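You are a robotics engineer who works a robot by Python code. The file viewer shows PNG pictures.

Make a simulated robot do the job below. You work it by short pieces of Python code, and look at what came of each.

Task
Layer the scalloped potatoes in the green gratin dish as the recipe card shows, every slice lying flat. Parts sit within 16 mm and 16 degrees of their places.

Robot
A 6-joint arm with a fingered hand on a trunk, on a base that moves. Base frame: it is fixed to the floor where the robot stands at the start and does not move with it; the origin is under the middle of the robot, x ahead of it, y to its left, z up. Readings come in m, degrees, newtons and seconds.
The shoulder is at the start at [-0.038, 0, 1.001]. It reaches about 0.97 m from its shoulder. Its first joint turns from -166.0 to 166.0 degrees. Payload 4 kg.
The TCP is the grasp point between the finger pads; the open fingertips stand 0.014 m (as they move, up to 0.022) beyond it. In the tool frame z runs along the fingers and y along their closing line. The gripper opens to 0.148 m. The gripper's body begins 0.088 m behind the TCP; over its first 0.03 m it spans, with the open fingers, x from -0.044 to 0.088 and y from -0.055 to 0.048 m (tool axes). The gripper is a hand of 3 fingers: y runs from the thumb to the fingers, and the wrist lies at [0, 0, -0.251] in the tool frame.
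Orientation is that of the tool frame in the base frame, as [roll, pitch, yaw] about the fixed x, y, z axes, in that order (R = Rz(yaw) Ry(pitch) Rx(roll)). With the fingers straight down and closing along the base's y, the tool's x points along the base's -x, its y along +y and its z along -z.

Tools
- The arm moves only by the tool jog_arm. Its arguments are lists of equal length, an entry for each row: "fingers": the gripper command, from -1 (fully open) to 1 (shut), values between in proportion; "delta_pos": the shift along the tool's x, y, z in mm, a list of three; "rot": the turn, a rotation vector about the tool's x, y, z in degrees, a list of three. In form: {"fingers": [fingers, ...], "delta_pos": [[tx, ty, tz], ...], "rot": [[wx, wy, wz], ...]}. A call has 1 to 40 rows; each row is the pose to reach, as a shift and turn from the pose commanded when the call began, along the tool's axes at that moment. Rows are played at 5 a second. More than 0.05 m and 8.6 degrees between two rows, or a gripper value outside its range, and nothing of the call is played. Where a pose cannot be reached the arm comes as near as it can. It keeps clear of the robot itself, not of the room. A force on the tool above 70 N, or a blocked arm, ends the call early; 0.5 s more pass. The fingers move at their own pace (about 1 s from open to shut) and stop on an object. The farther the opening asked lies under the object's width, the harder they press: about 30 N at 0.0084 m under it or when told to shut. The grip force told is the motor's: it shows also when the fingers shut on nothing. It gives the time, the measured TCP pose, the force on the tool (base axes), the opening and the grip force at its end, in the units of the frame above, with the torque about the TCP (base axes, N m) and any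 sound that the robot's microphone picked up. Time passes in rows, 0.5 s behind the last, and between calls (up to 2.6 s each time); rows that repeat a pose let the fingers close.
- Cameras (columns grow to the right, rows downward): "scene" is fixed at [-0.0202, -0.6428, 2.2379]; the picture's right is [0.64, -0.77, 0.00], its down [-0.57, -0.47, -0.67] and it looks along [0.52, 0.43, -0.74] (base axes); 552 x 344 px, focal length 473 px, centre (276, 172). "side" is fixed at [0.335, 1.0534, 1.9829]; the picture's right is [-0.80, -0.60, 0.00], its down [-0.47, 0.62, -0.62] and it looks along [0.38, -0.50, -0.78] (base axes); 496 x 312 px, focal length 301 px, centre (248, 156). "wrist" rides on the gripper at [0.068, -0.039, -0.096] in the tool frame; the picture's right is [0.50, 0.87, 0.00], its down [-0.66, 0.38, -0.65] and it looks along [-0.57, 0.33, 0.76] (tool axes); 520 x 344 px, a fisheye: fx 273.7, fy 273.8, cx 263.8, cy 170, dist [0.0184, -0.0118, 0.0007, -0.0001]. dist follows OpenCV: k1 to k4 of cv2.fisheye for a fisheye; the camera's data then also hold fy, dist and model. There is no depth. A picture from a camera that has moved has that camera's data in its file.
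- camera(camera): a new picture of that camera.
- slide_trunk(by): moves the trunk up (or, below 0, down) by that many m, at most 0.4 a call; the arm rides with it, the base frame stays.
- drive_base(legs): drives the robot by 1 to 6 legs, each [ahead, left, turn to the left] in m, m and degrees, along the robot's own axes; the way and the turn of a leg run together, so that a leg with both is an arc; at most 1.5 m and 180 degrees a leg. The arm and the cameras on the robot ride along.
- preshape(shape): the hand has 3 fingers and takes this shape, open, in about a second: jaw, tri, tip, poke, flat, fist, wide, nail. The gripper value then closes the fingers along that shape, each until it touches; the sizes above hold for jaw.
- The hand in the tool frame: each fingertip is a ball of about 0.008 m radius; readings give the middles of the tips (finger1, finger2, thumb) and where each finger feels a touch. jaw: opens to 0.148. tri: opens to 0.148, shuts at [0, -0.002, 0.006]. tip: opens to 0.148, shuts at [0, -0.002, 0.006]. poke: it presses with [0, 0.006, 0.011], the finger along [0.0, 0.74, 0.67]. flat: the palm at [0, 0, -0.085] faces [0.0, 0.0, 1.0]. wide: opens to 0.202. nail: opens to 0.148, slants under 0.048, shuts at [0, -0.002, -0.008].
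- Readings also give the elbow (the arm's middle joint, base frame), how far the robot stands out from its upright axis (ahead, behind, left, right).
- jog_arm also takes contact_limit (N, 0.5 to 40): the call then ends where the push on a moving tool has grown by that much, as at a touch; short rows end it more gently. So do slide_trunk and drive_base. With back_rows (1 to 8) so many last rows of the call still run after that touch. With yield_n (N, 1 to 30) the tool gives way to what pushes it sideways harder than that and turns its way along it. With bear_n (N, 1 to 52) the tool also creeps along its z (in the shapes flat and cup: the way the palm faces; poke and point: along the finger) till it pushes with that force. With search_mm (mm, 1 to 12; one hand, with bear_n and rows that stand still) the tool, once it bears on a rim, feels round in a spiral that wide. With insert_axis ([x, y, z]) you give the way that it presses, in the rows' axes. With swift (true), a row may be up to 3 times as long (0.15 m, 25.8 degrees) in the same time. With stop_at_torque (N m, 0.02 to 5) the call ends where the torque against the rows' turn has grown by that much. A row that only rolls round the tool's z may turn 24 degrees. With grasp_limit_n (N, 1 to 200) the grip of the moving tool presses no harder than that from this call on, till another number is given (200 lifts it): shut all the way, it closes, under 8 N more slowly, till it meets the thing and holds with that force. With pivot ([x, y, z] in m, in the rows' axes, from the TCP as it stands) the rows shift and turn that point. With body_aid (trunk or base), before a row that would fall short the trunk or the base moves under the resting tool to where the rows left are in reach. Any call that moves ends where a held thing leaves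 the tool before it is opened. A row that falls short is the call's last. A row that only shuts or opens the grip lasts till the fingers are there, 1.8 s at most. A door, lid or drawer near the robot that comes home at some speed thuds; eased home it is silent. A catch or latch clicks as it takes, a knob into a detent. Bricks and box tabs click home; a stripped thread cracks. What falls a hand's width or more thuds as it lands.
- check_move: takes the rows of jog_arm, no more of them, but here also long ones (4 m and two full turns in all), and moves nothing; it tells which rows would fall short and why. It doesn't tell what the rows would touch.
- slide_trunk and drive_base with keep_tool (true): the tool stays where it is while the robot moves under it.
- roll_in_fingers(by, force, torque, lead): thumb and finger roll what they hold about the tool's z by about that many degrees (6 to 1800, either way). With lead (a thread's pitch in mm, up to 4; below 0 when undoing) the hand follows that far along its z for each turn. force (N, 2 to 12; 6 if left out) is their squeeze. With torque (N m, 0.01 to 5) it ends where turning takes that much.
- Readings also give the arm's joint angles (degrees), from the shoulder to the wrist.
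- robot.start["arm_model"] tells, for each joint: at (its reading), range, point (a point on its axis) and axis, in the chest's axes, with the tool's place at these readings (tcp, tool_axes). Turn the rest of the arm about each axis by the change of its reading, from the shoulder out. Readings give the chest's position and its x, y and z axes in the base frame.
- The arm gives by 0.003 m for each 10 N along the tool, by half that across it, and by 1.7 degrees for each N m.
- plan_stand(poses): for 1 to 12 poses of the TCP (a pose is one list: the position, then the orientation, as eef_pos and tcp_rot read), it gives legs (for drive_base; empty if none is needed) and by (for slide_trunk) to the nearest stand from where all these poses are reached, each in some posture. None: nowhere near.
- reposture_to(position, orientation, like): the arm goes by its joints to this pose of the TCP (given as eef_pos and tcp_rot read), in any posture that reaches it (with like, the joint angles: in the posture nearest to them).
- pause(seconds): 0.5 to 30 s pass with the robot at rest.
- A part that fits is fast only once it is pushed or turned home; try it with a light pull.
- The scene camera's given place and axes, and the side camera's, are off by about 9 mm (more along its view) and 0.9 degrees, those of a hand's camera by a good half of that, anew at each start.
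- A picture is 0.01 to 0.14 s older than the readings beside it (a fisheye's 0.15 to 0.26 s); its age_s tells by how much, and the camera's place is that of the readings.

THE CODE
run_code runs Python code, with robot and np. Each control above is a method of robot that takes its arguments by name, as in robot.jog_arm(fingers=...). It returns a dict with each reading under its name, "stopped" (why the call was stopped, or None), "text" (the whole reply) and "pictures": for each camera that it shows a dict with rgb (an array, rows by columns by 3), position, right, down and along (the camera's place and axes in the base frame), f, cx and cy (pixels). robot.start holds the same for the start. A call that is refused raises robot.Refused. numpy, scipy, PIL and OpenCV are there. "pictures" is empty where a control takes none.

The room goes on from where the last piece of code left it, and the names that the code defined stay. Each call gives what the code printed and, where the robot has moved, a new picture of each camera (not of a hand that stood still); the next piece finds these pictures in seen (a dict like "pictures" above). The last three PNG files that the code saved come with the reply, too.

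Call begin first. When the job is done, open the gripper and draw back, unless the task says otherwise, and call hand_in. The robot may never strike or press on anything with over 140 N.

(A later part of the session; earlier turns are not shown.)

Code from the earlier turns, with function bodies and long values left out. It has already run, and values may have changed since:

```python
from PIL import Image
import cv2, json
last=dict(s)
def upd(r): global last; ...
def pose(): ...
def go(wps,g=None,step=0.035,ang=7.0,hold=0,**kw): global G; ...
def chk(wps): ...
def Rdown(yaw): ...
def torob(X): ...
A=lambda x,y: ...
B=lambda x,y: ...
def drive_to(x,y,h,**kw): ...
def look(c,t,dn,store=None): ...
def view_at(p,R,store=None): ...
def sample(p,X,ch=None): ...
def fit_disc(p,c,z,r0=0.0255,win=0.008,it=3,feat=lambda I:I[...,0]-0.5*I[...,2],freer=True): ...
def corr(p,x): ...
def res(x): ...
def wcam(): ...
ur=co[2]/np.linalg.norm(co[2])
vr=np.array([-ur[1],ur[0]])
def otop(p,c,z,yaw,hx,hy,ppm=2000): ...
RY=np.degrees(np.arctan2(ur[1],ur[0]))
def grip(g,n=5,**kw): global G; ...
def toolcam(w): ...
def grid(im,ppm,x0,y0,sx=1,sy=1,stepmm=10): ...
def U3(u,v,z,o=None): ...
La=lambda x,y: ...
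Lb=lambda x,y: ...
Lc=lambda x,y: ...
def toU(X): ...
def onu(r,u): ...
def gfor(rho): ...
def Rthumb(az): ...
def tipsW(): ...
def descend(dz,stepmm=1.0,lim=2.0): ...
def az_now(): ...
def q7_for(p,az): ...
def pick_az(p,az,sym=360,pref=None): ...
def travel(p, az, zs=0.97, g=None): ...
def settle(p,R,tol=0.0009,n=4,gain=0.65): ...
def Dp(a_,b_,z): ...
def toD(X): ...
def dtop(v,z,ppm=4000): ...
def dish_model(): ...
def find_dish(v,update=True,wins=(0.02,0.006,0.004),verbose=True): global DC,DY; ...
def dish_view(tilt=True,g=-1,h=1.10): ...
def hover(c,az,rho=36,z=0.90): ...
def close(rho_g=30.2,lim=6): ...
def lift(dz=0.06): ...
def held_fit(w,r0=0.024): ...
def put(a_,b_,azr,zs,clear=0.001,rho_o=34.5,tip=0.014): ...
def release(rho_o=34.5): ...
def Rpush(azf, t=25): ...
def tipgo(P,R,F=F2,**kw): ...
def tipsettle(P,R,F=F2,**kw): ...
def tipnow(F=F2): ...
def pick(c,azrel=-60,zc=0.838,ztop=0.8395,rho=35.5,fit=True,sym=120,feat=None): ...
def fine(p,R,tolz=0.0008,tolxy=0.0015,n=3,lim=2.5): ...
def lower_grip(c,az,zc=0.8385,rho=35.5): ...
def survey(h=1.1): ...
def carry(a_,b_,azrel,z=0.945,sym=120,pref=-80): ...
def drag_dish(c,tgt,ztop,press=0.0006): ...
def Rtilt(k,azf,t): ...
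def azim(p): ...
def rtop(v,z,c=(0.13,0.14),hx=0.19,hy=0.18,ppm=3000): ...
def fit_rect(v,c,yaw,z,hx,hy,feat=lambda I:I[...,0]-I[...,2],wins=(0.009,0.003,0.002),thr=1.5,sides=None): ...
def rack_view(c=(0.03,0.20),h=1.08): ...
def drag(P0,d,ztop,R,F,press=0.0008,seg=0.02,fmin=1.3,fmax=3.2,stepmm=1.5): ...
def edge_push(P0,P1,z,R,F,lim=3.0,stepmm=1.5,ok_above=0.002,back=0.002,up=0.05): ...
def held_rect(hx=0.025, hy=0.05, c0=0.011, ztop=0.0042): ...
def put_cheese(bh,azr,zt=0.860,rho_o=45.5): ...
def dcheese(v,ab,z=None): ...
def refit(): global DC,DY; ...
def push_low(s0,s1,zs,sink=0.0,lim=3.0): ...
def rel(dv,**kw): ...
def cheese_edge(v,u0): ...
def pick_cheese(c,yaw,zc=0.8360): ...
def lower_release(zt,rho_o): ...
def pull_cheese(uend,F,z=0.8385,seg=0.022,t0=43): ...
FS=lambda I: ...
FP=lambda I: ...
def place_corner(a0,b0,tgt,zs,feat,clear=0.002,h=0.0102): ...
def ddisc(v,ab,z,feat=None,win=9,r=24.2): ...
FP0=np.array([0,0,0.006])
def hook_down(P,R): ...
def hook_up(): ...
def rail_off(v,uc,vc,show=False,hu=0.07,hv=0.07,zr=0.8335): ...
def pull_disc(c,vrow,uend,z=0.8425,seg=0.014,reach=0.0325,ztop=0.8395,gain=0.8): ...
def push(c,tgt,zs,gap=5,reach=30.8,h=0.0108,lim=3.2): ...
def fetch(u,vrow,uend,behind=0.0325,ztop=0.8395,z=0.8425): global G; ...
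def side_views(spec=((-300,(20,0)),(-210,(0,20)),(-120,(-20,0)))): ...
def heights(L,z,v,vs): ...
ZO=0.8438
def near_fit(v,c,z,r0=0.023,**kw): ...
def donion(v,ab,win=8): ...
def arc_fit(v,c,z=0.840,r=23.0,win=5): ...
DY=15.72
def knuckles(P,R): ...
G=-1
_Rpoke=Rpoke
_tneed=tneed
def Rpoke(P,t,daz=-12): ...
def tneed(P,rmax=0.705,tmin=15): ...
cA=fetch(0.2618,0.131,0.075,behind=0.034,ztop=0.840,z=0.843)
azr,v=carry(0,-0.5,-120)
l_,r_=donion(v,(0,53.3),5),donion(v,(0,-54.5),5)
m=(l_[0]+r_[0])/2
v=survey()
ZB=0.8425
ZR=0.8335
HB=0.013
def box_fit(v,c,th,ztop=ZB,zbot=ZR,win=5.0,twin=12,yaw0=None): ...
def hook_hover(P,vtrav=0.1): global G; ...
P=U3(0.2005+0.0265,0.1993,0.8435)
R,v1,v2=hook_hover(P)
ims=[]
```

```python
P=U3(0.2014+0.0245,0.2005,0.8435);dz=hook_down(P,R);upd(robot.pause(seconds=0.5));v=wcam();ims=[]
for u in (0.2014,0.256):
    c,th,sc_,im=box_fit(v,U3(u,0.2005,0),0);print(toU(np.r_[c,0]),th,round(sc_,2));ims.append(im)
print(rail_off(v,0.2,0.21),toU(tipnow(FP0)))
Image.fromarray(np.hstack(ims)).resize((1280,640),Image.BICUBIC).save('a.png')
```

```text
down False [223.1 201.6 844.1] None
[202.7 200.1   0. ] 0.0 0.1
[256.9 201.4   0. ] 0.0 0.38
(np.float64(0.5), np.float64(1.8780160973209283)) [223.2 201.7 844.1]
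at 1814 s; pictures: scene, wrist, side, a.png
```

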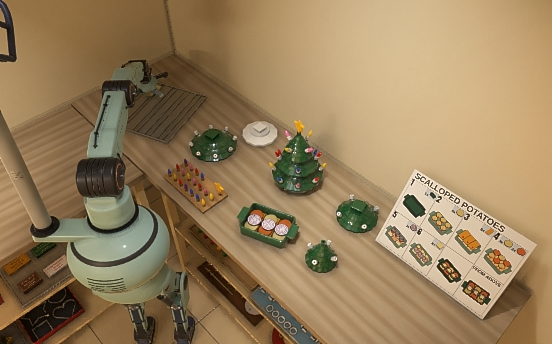

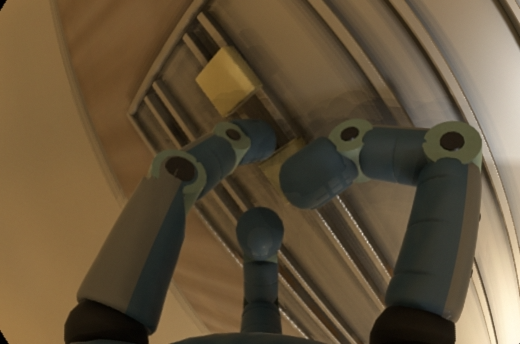

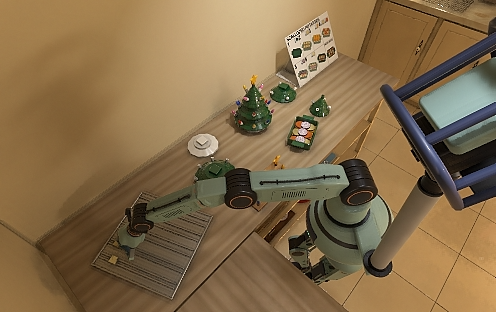

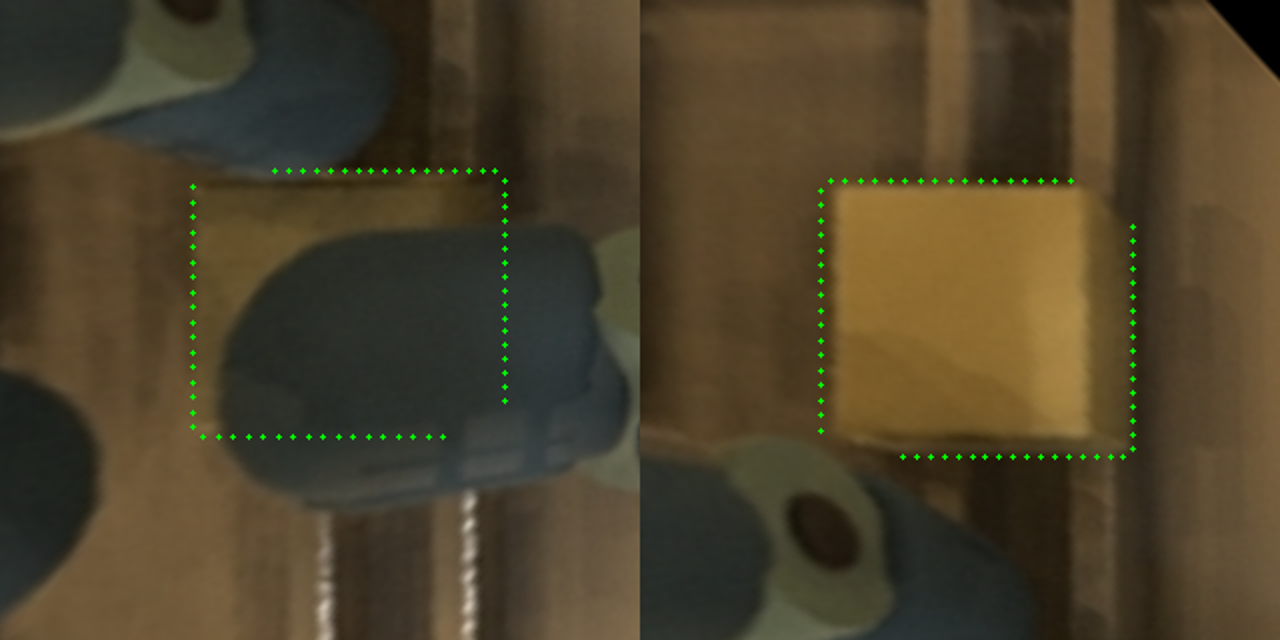

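```python
ZB=0.8420;HB=0.0127
def box_fit(v,c,th,ztop=None,zbot=ZR,win=5.0,twin=12,yaw0=None):
    ztop=ZB if ztop is None else ztop
    yaw0=RY if yaw0 is None else yaw0
    ppm=5;half=32;im=otop(v,c,ztop,yaw0,half/1000,half/1000,ppm*1000).astype(np.float32)
    u0=np.array([np.cos(np.radians(yaw0)),np.sin(np.radians(yaw0))]);v0=np.array([-u0[1],u0[0]])
    R_,G_,B_=im[...,0],im[...,1],im[...,2]
    fing=((R_<G_*1.04)|(im.sum(2)<5)).astype(np.uint8);fing=cv2.dilate(cv2.morphologyEx(fing,cv2.MORPH_OPEN,np.ones((9,9),np.uint8)),np.ones((9,9),np.uint8))
    b=cv2.GaussianBlur(im,(0,0),2.2);L=9*(2*b[...,1]-b[...,0]-b[...,2])/(b.sum(2)+20)+0.35*np.log(b[...,1]+10)
    gu=-cv2.Sobel(L,cv2.CV_32F,0,1)*(1-fing);gv=-cv2.Sobel(L,cv2.CV_32F,1,0)*(1-fing)
    cam=v['position'];cc=np.array([(cam[:2]-c[:2])@u0,(cam[:2]-c[:2])@v0])*1000;k=(cam[2]-ztop)/(cam[2]-zbot)
    off=np.arange(-win,win+.01,0.33);DA,DB=np.meshgrid(off,off,indexing='ij');best=(-9,)
    ts=np.linspace(-11.5,11.5,24)
    for t in th+np.arange(-twin,twin+.01,1.0):
        a_=np.radians(t);Rm=np.array([[np.cos(a_),-np.sin(a_)],[np.sin(a_),np.cos(a_)]]);P=[];N=[];K=[]
        for n in ([1,0],[0,1],[-1,0],[0,-1]):
            n=Rm@np.array(n,float);tt=np.array([-n[1],n[0]]);facing=(cc-n*HB*1000)@n>0
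            for s_ in ts: P.append(n*HB*1000+tt*s_);N.append(n);K.append(k if facing else 1.0)
        P=np.array(P);N=np.array(N);K=np.array(K)
        pu=cc[0]+(DA[...,None]+P[:,0]-cc[0])*K;pv=cc[1]+(DB[...,None]+P[:,1]-cc[1])*K
        py=np.clip(np.round((half-pu)*ppm-0.5).astype(int),0,2*half*ppm-1);px=np.clip(np.round((half-pv)*ppm-0.5).astype(int),0,2*half*ppm-1)
        S=np.clip(-(gu[py,px]*N[:,0]+gv[py,px]*N[:,1]),-0.4,0.9).mean(-1);i=np.unravel_index(S.argmax(),S.shape)
        if S[i]>best[0]: best=(float(S[i]),DA[i],DB[i],t,px[i],py[i])
    out=np.clip(im*1.6,0,255).astype(np.uint8).copy()
    for x_,y_ in list(zip(best[4],best[5]))[::2]: cv2.circle(out,(int(x_),int(y_)),1,(0,255,0),-1)
    return np.array(c[:2])+(best[1]*u0+best[2]*v0)/1000,best[3],best[0],out
def pull_box(c,th,vrow,uend,z=0.8435,seg=0.009,nmax=30):
    ims=[];c=np.array(c[:2]);offs=[];ok=False
    for it in range(nmax):
        upd(robot.pause(seconds=0.5));v=wcam();c,th,sc_,im=box_fit(v,c,th,twin=10);ims.append(im[30:290,30:290])
        cu=toU(np.r_[c,0])/1000;q=toU(tipnow(FP0))/1000
        o,so=rail_off(v,cu[0]-0.01,0.215,hv=0.075);o=float(np.clip(o+1.0,-5,4)) if so>0.35 else (offs[-1] if offs else 0.0);offs.append(o)
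        e=cu[1]-vrow-o/1000
        print('box',np.round(cu[:2]*1000,1),th,round(sc_,2),'rail',o,round(so,1),'e',round(e*1000,1),'tip',np.round(q*1000,1))
        if cu[0]<uend+0.003: ok=True;break
        if abs(e)>0.005 or sc_<0.06 or abs(th)>22: print('CHECK');break
        st=min(seg,cu[0]-uend);dy=float(np.clip(-0.55*e,-0.25*st,0.25*st));a_=np.radians(th)
        n=np.array([np.cos(a_),np.sin(a_)]);tt=np.array([-n[1],n[0]])
        # contact on the line through the middle along the push, shifted to turn the pat back
        yc=-dy/st*HB-np.clip(a_*0.013,-0.004,0.004)
        s_=np.clip((yc-HB*n[1])/tt[1],-0.008,0.008);B0=cu[:2]+n*(HB+0.0082)+tt*s_
        zz=z+0.3*(q[2]-z);T1=U3(B0[0]-st,B0[1]+dy,zz)
        wp=[T1] if abs(q[1]-B0[1])<0.0012 else [U3(max(q[0],B0[0])+0.0012,B0[1],zz),T1]
        r=tipgo(wp,Rpoke(T1,tneed(T1)),FP0,step=0.001,contact_limit=3.0)
        if r['stopped']: print('stopped',r.get('touch'),toU(tipnow(FP0)))
        q=toU(tipnow(FP0))/1000;c=U3(min(cu[0],q[0]-HB-0.0082),cu[1]+dy,0)[:2]
    while len(ims)%6: ims.append(ims[0]*0)
    Image.fromarray(np.vstack([np.hstack(ims[i:i+6]) for i in range(0,len(ims),6)])).save('b.png')
    return c,th,ok
c,th,ok=pull_box(U3(0.202,0.2005,0),0,0.1993,0.157)
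```

```text
box [202.  200.8] 3.0 0.14 rail 1.5 2.0 e 0.0 tip [223.1 201.6 844.1]
box [190.9 198.8] 4.0 0.12 rail -0.25 1.9 e -0.3 tip [214.5 200.8 843.6]
box [182.5 198.9] 0.0 0.13 rail 0.0 1.8 e -0.4 tip [205.2 198.8 844. ]
box [172.3 200.1] -3.0 0.15 rail 0.5 1.9 e 0.3 tip [192.9 200.3 842.8]
box [162.6 200.5] -4.0 0.13 rail 1.0 2.0 e 0.2 tip [183.1 199.8 845.1]
box [154.8 201. ] -1.0 0.16 rail 1.25 2.0 e 0.5 tip [179.  200.8 843.3]
at 1830 s; pictures: scene, wrist, side, b.png
```

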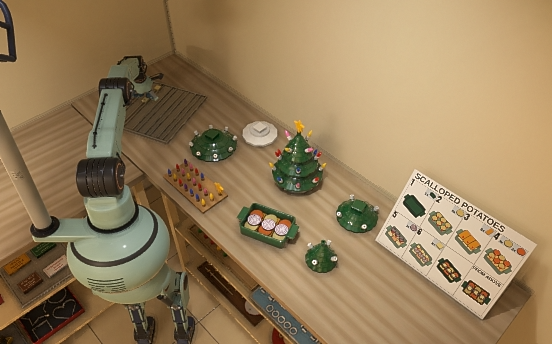

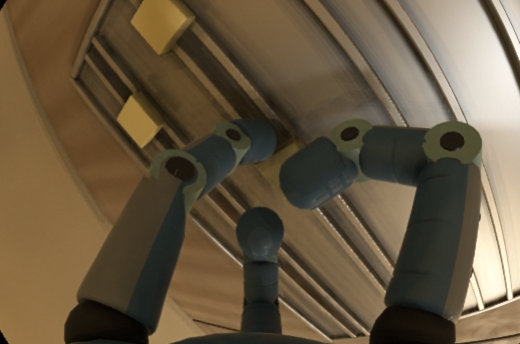

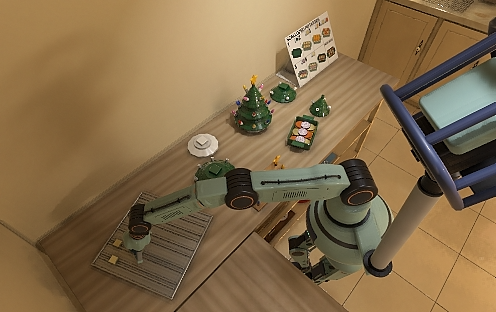

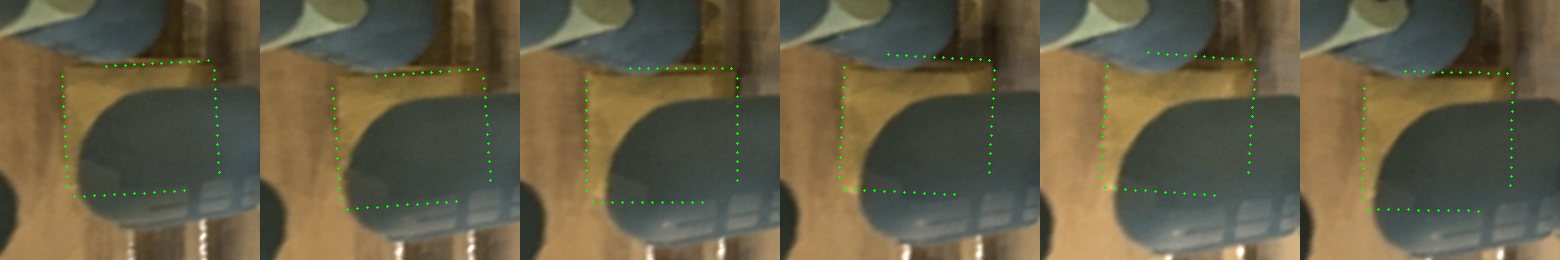

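```python
c,th,ok=pull_box(c,th,0.1993,0.055)
assert ok
hook_up();upd(robot.preshape(shape='tri'));G=-1
az=pick_az(c,RY+th-120,360,pref=-20);v=hover(c-ur*0.003,az,rho=30,z=0.89)
c,th,sc_,im=box_fit(v,c,th);print(toU(np.r_[c,0]),th,sc_,rail_off(v,0.03,0.215,hv=0.075));Image.fromarray(im).save('a.png')
```

```text
box [156.4 201. ] -2.0 0.15 rail 1.5 2.0 e 0.2 tip [179.  200.8 843.3]
box [144.8 199.2] 8.0 0.14 rail -0.25 2.0 e 0.1 tip [168.6 200.1 842.8]
box [133.  200.1] 3.0 0.14 rail 0.0 2.0 e 0.8 tip [158.3 198.3 843.1]
box [124.4 199.9] -4.0 0.14 rail -1.5 2.0 e 2.1 tip [143.6 201.3 843. ]
box [115.2 202.7] -6.0 0.14 rail 1.25 2.1 e 2.1 tip [135.8 200.2 843.7]
box [105.1 202.1] -2.0 0.16 rail 0.75 2.1 e 2.0 tip [128.  202.2 843.3]
box [ 94.7 202.9] 0.0 0.14 rail 2.25 2.0 e 1.3 tip [116.3 203.1 844.6]
box [ 85.1 200.5] 2.0 0.13 rail 0.25 2.0 e 1.0 tip [106.2 203.8 842.8]
box [ 76.5 199.9] 1.0 0.14 rail 0.0 2.1 e 0.6 tip [ 99.2 200.6 843.6]
box [ 66.9 202.5] -2.0 0.14 rail 2.75 2.0 e 0.5 tip [ 88.2 199.6 841.3]
box [ 57.  201.9] -1.0 0.14 rail 2.5 2.1 e 0.1 tip [ 78.1 201.3 845.3]
[ 59.6 200.2   0. ] 0.0 0.4994291501740615 (np.float64(1.5), np.float64(1.8675531595132133))
at 1875 s; pictures: scene, wrist, side, b.png, a.png
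```

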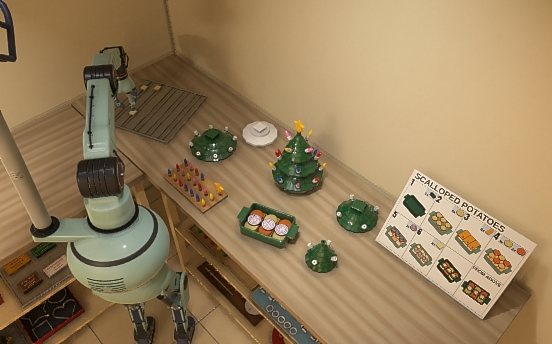

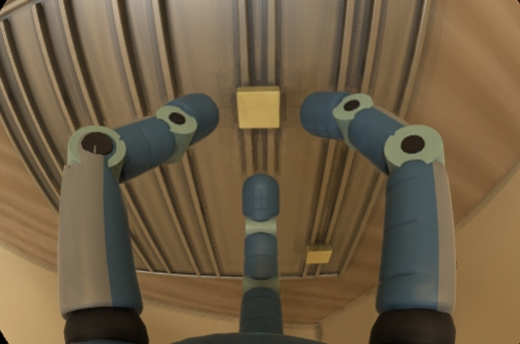

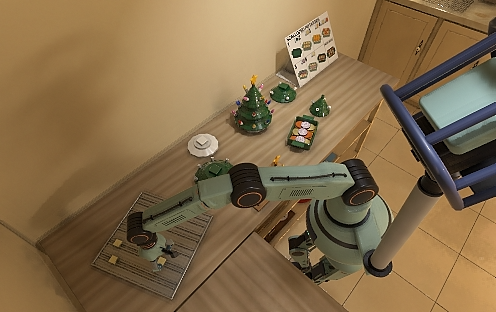

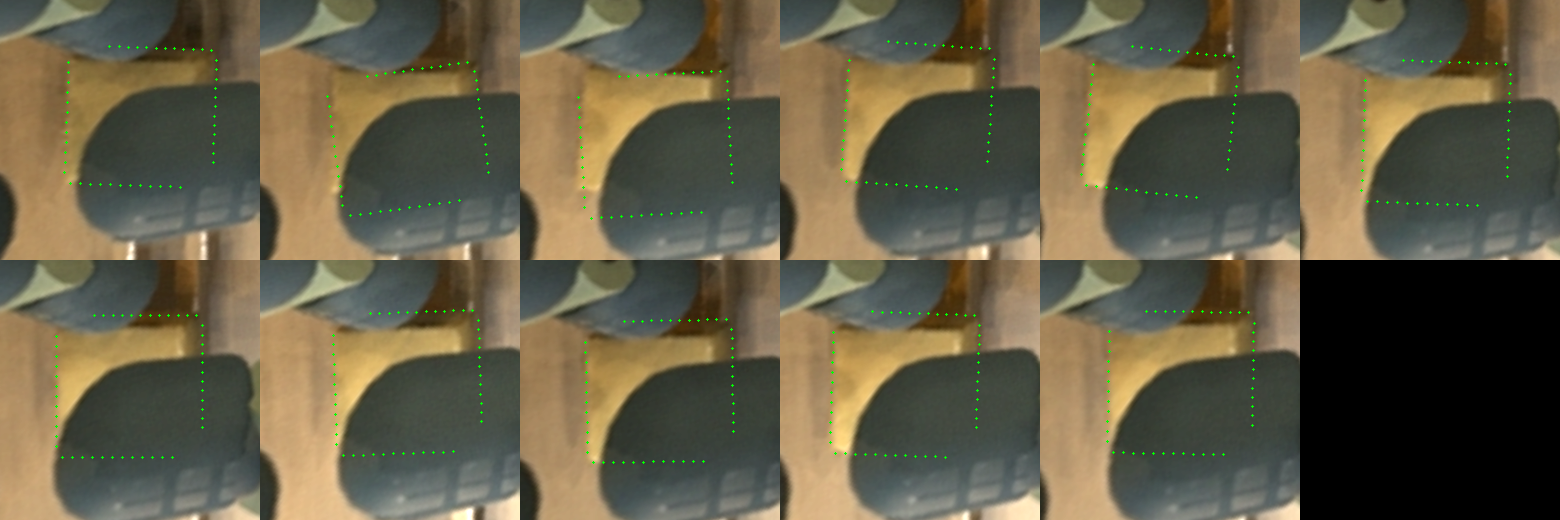

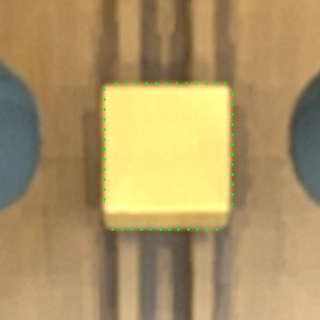

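```python
def held_box(single=2):
    w=wcam();p,R=pose();q=dict(w);T=Rthumb({2:-120,1:120}[single])*R.inv()
    q['position']=T.apply(w['position']-p)
    for k in('right','down','along'):q[k]=T.apply(w[k])
    c,th,sc_,im=box_fit(q,np.array([0.003,0]),0,ztop=-0.004,zbot=-0.0125,yaw0=0,twin=20);print('held',np.round(c*1000,1),th,round(sc_,2));return c,th,sc_,im
def grip_box(c,th,single=2):
    yaw=RY+th;u=np.array([np.cos(np.radians(yaw)),np.sin(np.radians(yaw))])
    az=pick_az(c,yaw-120 if single==2 else yaw-60,360,pref=-40);hc=c-u*0.003*(1 if single==2 else -1)
    lower_grip(hc,az,zc=0.840,rho=28.5)
    if pose()[0][2]-0.006>0.8422: raise RuntimeError('too high')
    close(rho_g=21.5,lim=4);r=lift(0.04)
    if r['grip_force']<2: raise RuntimeError('no hold')
    return held_box(single)
hb=grip_box(c,th);Image.fromarray(hb[3]).save('a.png')
```

```text
down [ 0.6  0.5 -1.7] True [ 1.7 -0.2  2.1] [None, [-0.0271, 0.0097, 0.015], None]
closed 0.0303 3.1 [[0.0161, 0.0049, 0.0061], [-0.0135, 0.0078, 0.0053], [0.0019, -0.0158, 0.0056]] [-0.04, 0.17, 0.52] [0.8415, 0.9283, 0.8485]
lifted None None 0.0307 2.9 [[0.0158, 0.0048, 0.0062], [-0.0128, 0.0072, 0.0046], [0.0012, -0.0168, 0.0056]]
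held [ 1. -0.] 2.0 0.38
at 1885 s; pictures: scene, wrist, side, a.png
```

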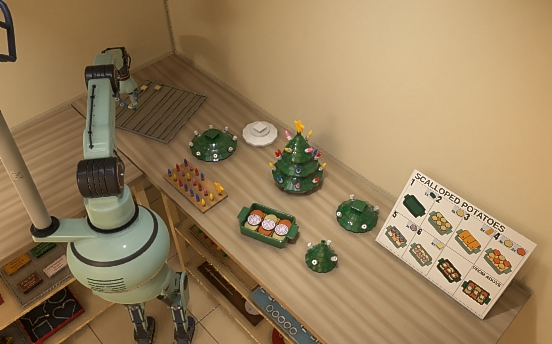

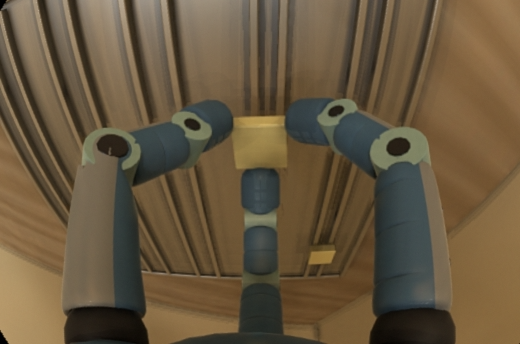

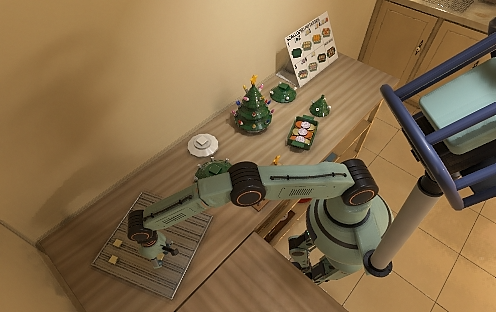

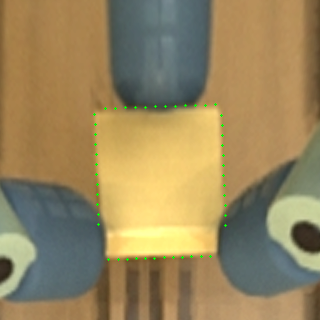

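```python
r=robot.camera(camera='wrist')
from PIL import Image
Image.fromarray(r['pictures']['wrist']['rgb']).resize((1040,688)).save('w.png')
print(r['text'])
```

```text
taken
at 1885 s; pictures: w.png
```

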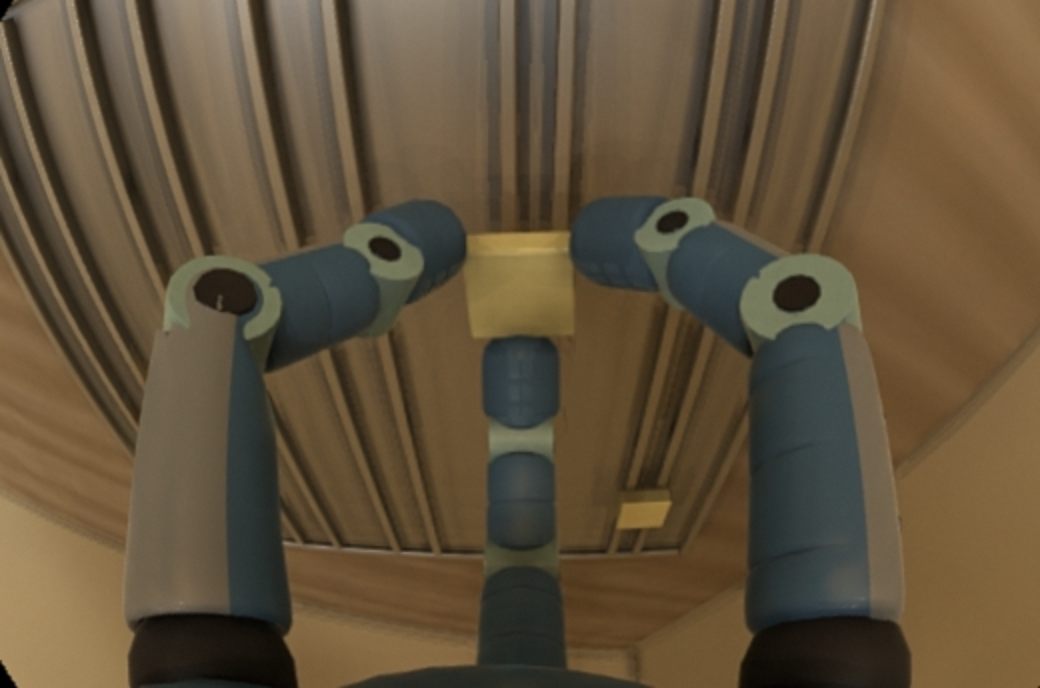

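```python
azr,v=carry(0,53.5,-210,sym=360)
print(azr,last['joint angles'],toD(pose()[0]))
hb=held_box(2)
Image.fromarray(v['rgb']).resize((1040,688)).save('w.png')
Image.fromarray(hb[3]).resize((640,640)).save('h.png')
im=dtop(v,0.8505)
(im if hasattr(im,'save') else Image.fromarray(im)).save('d.png')
```

```text
dish [0.7482 0.0419] 15.7 shift [-1.  -1.3] -0.02 n 67 rms 0.49
carry 0.0297 4.2
-210.0 [82.5, 31.0, 0.0, 111.3, 9.1, 37.3, -35.9] [ 3.4003 50.4663]
held [ 2.6 -1.7] 3.0 0.4
at 1892 s; pictures: scene, wrist, side, w.png, h.png, d.png
```

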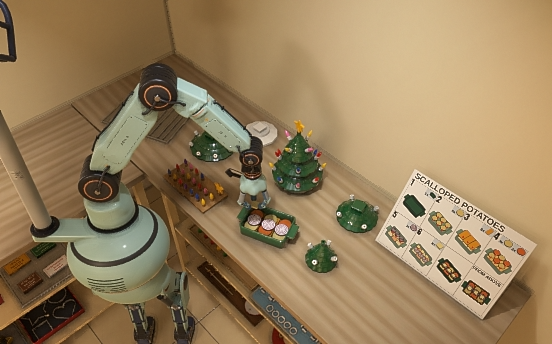

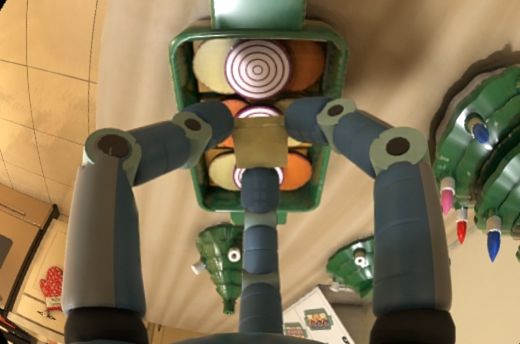

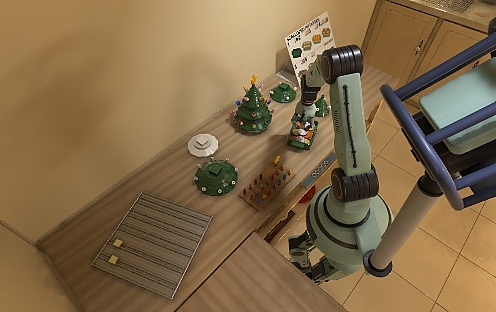

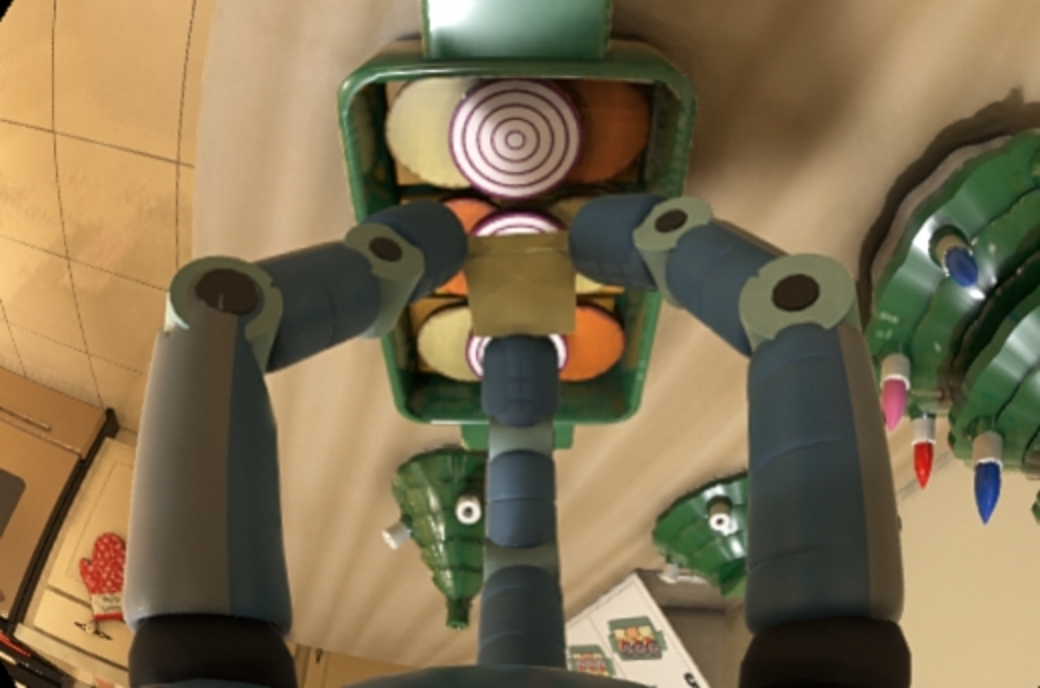

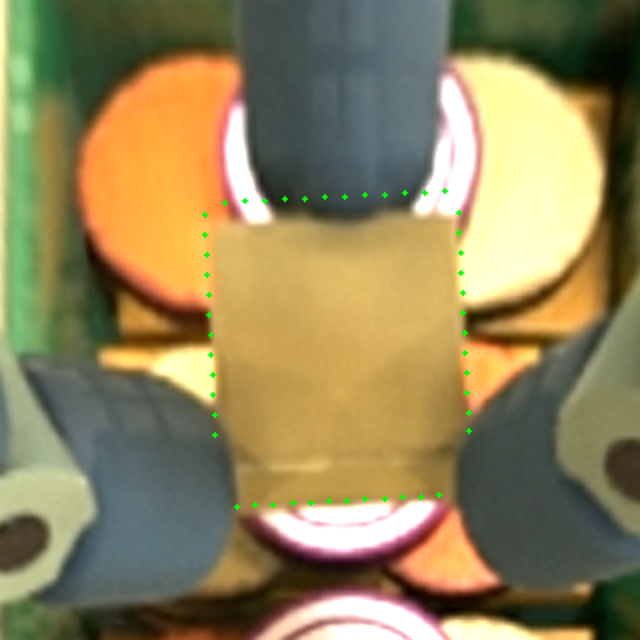

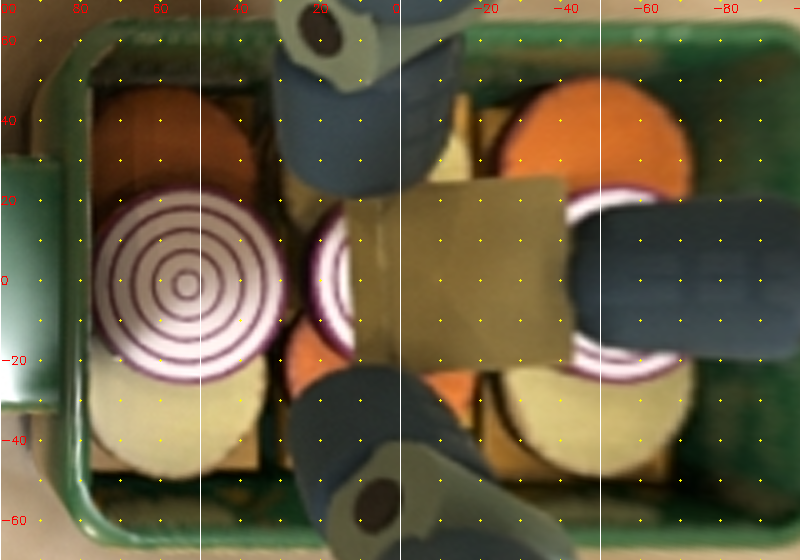

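```python
ok=put(0.8,54,azr,zs=0.8505,clear=0.0025,rho_o=26.5)
print(ok)
if ok:
    upd(robot.pause(seconds=0.5));v=wcam()
    c,th,sc_,im=box_fit(v,Dp(0,53,0)[:2],0,ztop=0.859,zbot=0.8505,yaw0=DY)
    print(toD(c),th,sc_)
    Image.fromarray(v['rgb']).resize((1040,688)).save('w.png')
    Image.fromarray(im).resize((640,640)).save('h.png')
```

```text
put [ 0.6  0.3 -0.4] False [-0.7 54.8] -0.0007 [[0.0158, 0.0065, 0.0064], [-0.0132, 0.0083, 0.008], [0.0017, -0.0165, 0.0068]]
open 0.0362 None [-0.15, 0.09, 0.46]
True
[-1.37 50.31] 3.0 0.6927612026554352
at 1900 s; pictures: scene, wrist, side, w.png, h.png
```

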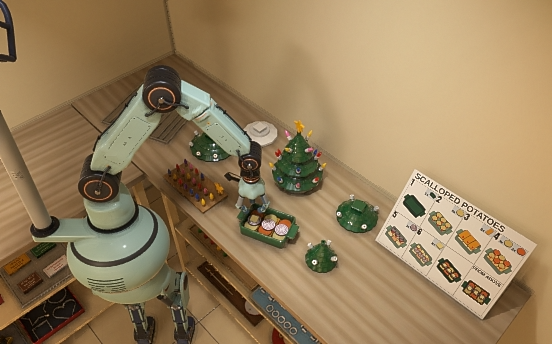

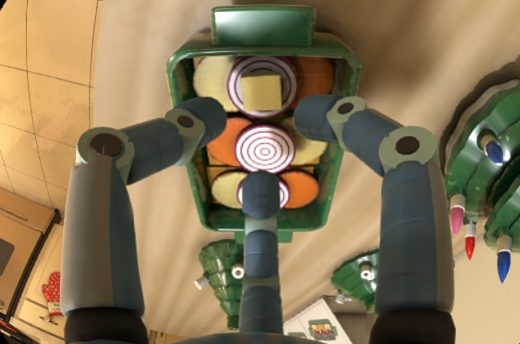

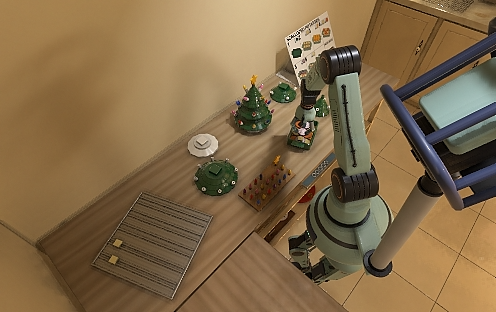

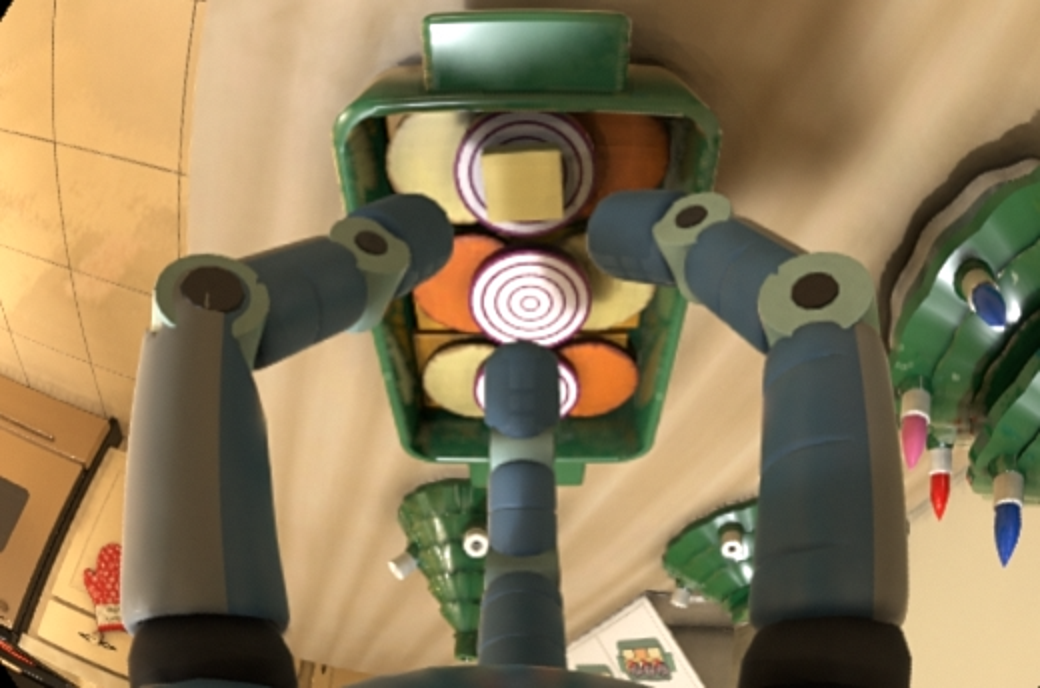

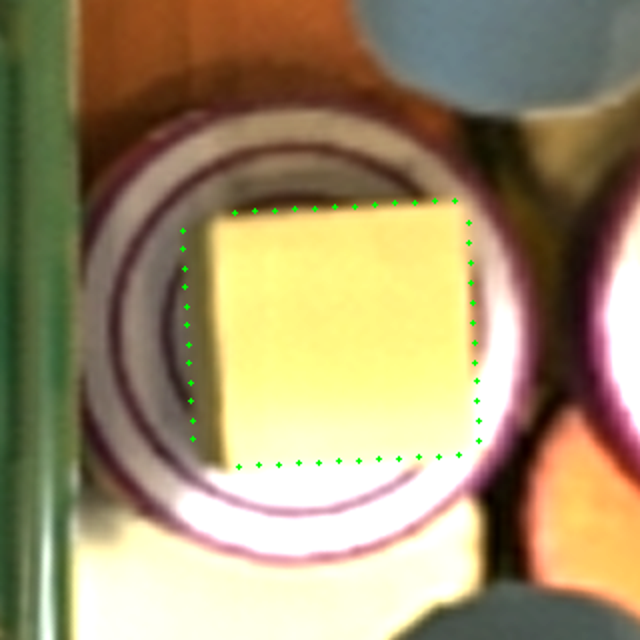

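```python
u2,v2_=0.255,0.1993
P=U3(u2+0.0265,v2_,0.8435); R,v1,v2=hook_hover(P)
c=U3(u2,v2_,0)[:2]
c1,th1,s1,im1=box_fit(v1,c,0,win=8);c2,th2,s2,im2=box_fit(v2,c,0,win=8)
print(toU(np.r_[c1,0]),th1,s1,toU(np.r_[c2,0]),th2,s2,toU(tipnow(FP0)))
Image.fromarray(np.hstack([im1,im2])).resize((1280,640)).save('h.png')
Image.fromarray(v2['rgb']).resize((1040,688)).save('w.png')
```

```text
[260.9 192.    0. ] -2.0 0.11063567740213881 [257.2 198.9   0. ] 3.0 0.09194632949485788 [280.3 199.9 857. ]
at 1916 s; pictures: scene, wrist, side, h.png, w.png
```

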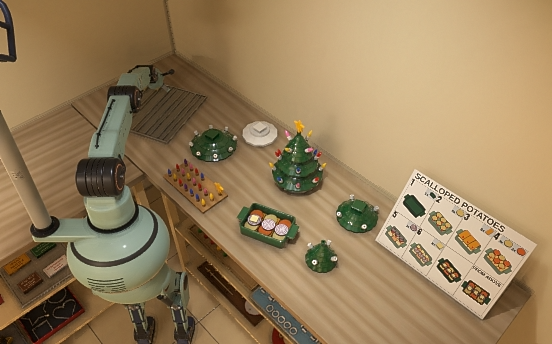

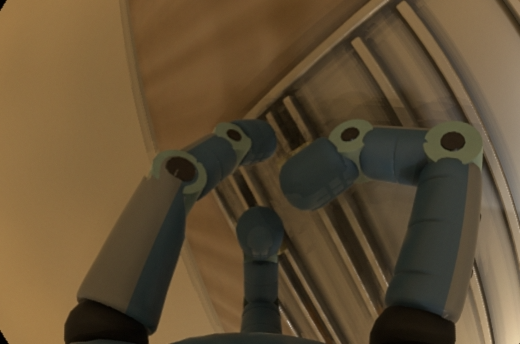

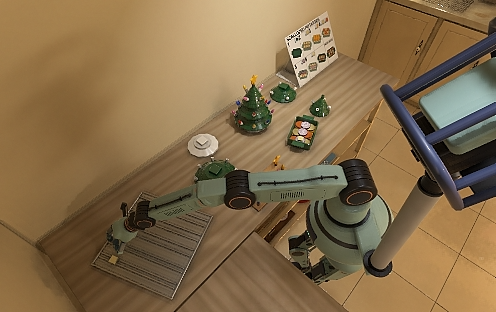

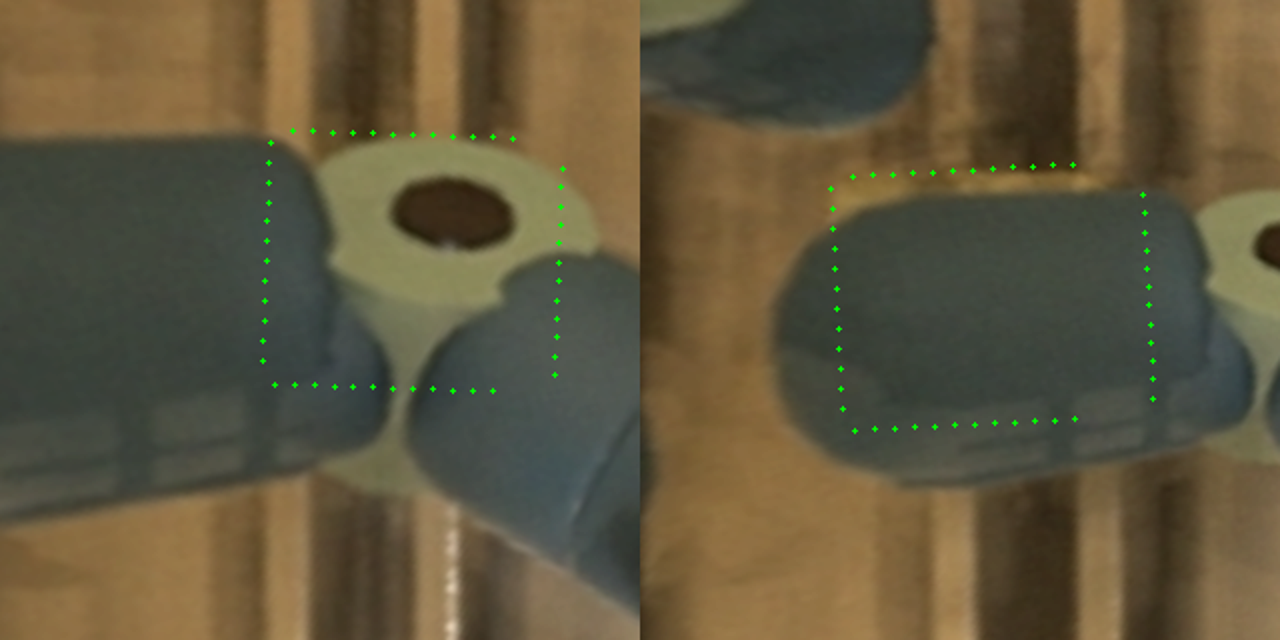

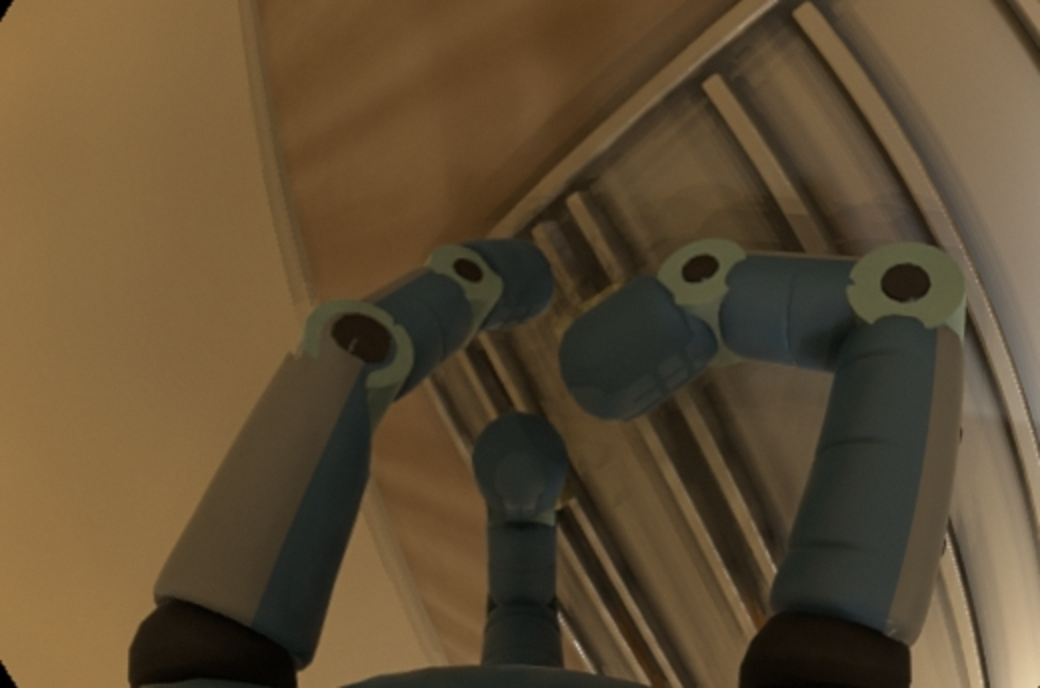

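```python
u2=0.2562
e=hook_down(U3(u2+0.0245,v2_,0.8435),R);print(e)
upd(robot.pause(seconds=0.5));v=wcam()
c,th,s2,im2=box_fit(v,U3(u2,v2_,0)[:2],0,win=5)
print(toU(np.r_[c,0]),th,s2,toU(tipnow(FP0)))
Image.fromarray(im2).resize((640,640)).save('h.png')
Image.fromarray(v['rgb']).resize((1040,688)).save('w.png')
```

```text
down False [282.4 198.  844.7] None
0.001182048268021818
[257.5 196.6   0. ] 1.0 0.18412025436273546 [282.4 198.  844.8]
at 1922 s; pictures: scene, wrist, side, h.png, w.png
```

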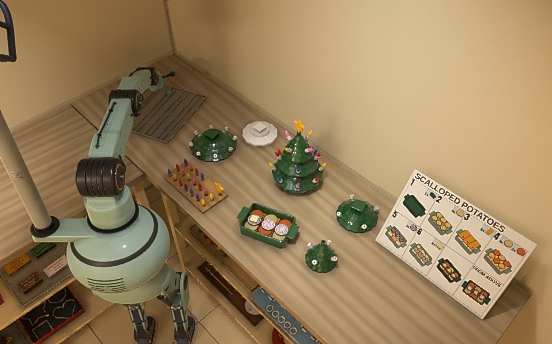

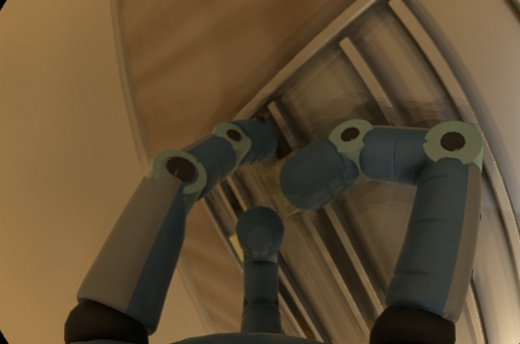

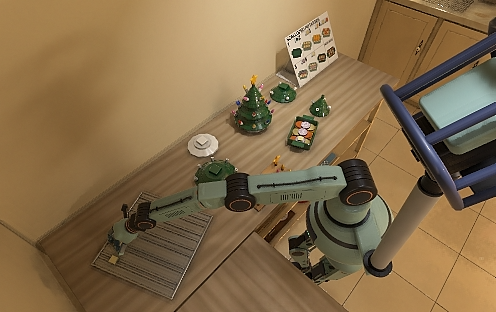

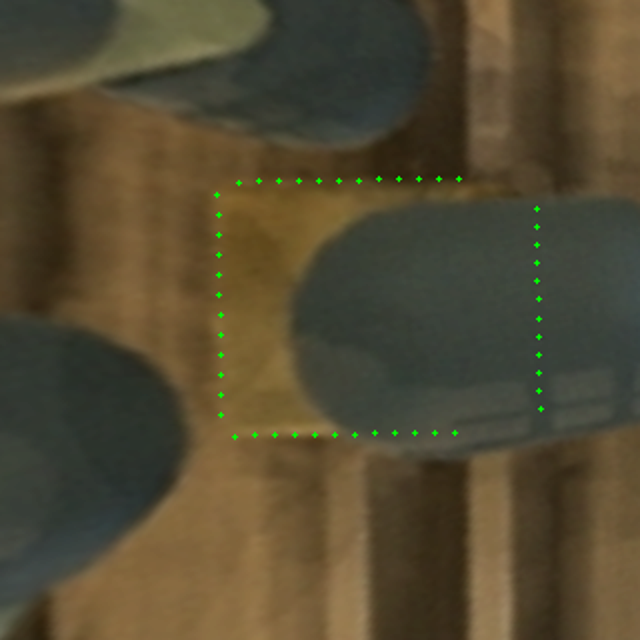

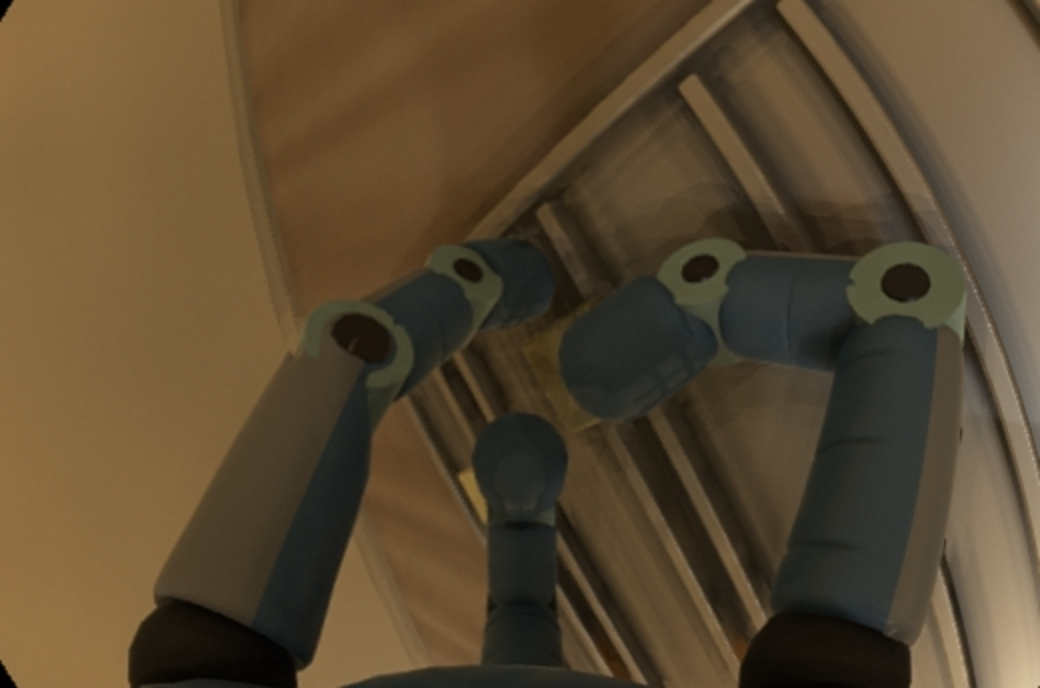

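```python
c,th,ok=pull_box(c,th,v2_,0.055,nmax=8);print(ok)
```

```text
box [257.4 197.2] 1.0 0.18 rail -2.25 2.1 e 0.1 tip [282.4 198.  844.8]
box [246.9 198.4] 0.0 0.14 rail -1.0 1.9 e 0.1 tip [268.6 199.1 843.8]
box [238.3 200.3] -2.0 0.13 rail 0.25 1.7 e 0.8 tip [260.6 197.  842.5]
box [228.  199.2] 3.0 0.12 rail 0.25 1.9 e -0.4 tip [248.6 203.6 844.4]
box [217.  200.3] 1.0 0.15 rail 0.5 1.8 e 0.5 tip [239.1 197.9 844.5]
box [205.3 200.3] 0.0 0.15 rail 0.25 1.9 e 0.8 tip [229.3 199.6 841.8]
box [196.1 199.8] 1.0 0.11 rail 0.25 1.9 e 0.3 tip [217.6 200.3 843.6]
box [185.7 199. ] 0.0 0.12 rail -0.75 1.8 e 0.5 tip [207.7 200.2 844.1]
False
at 1951 s; pictures: scene, wrist, side, b.png
```

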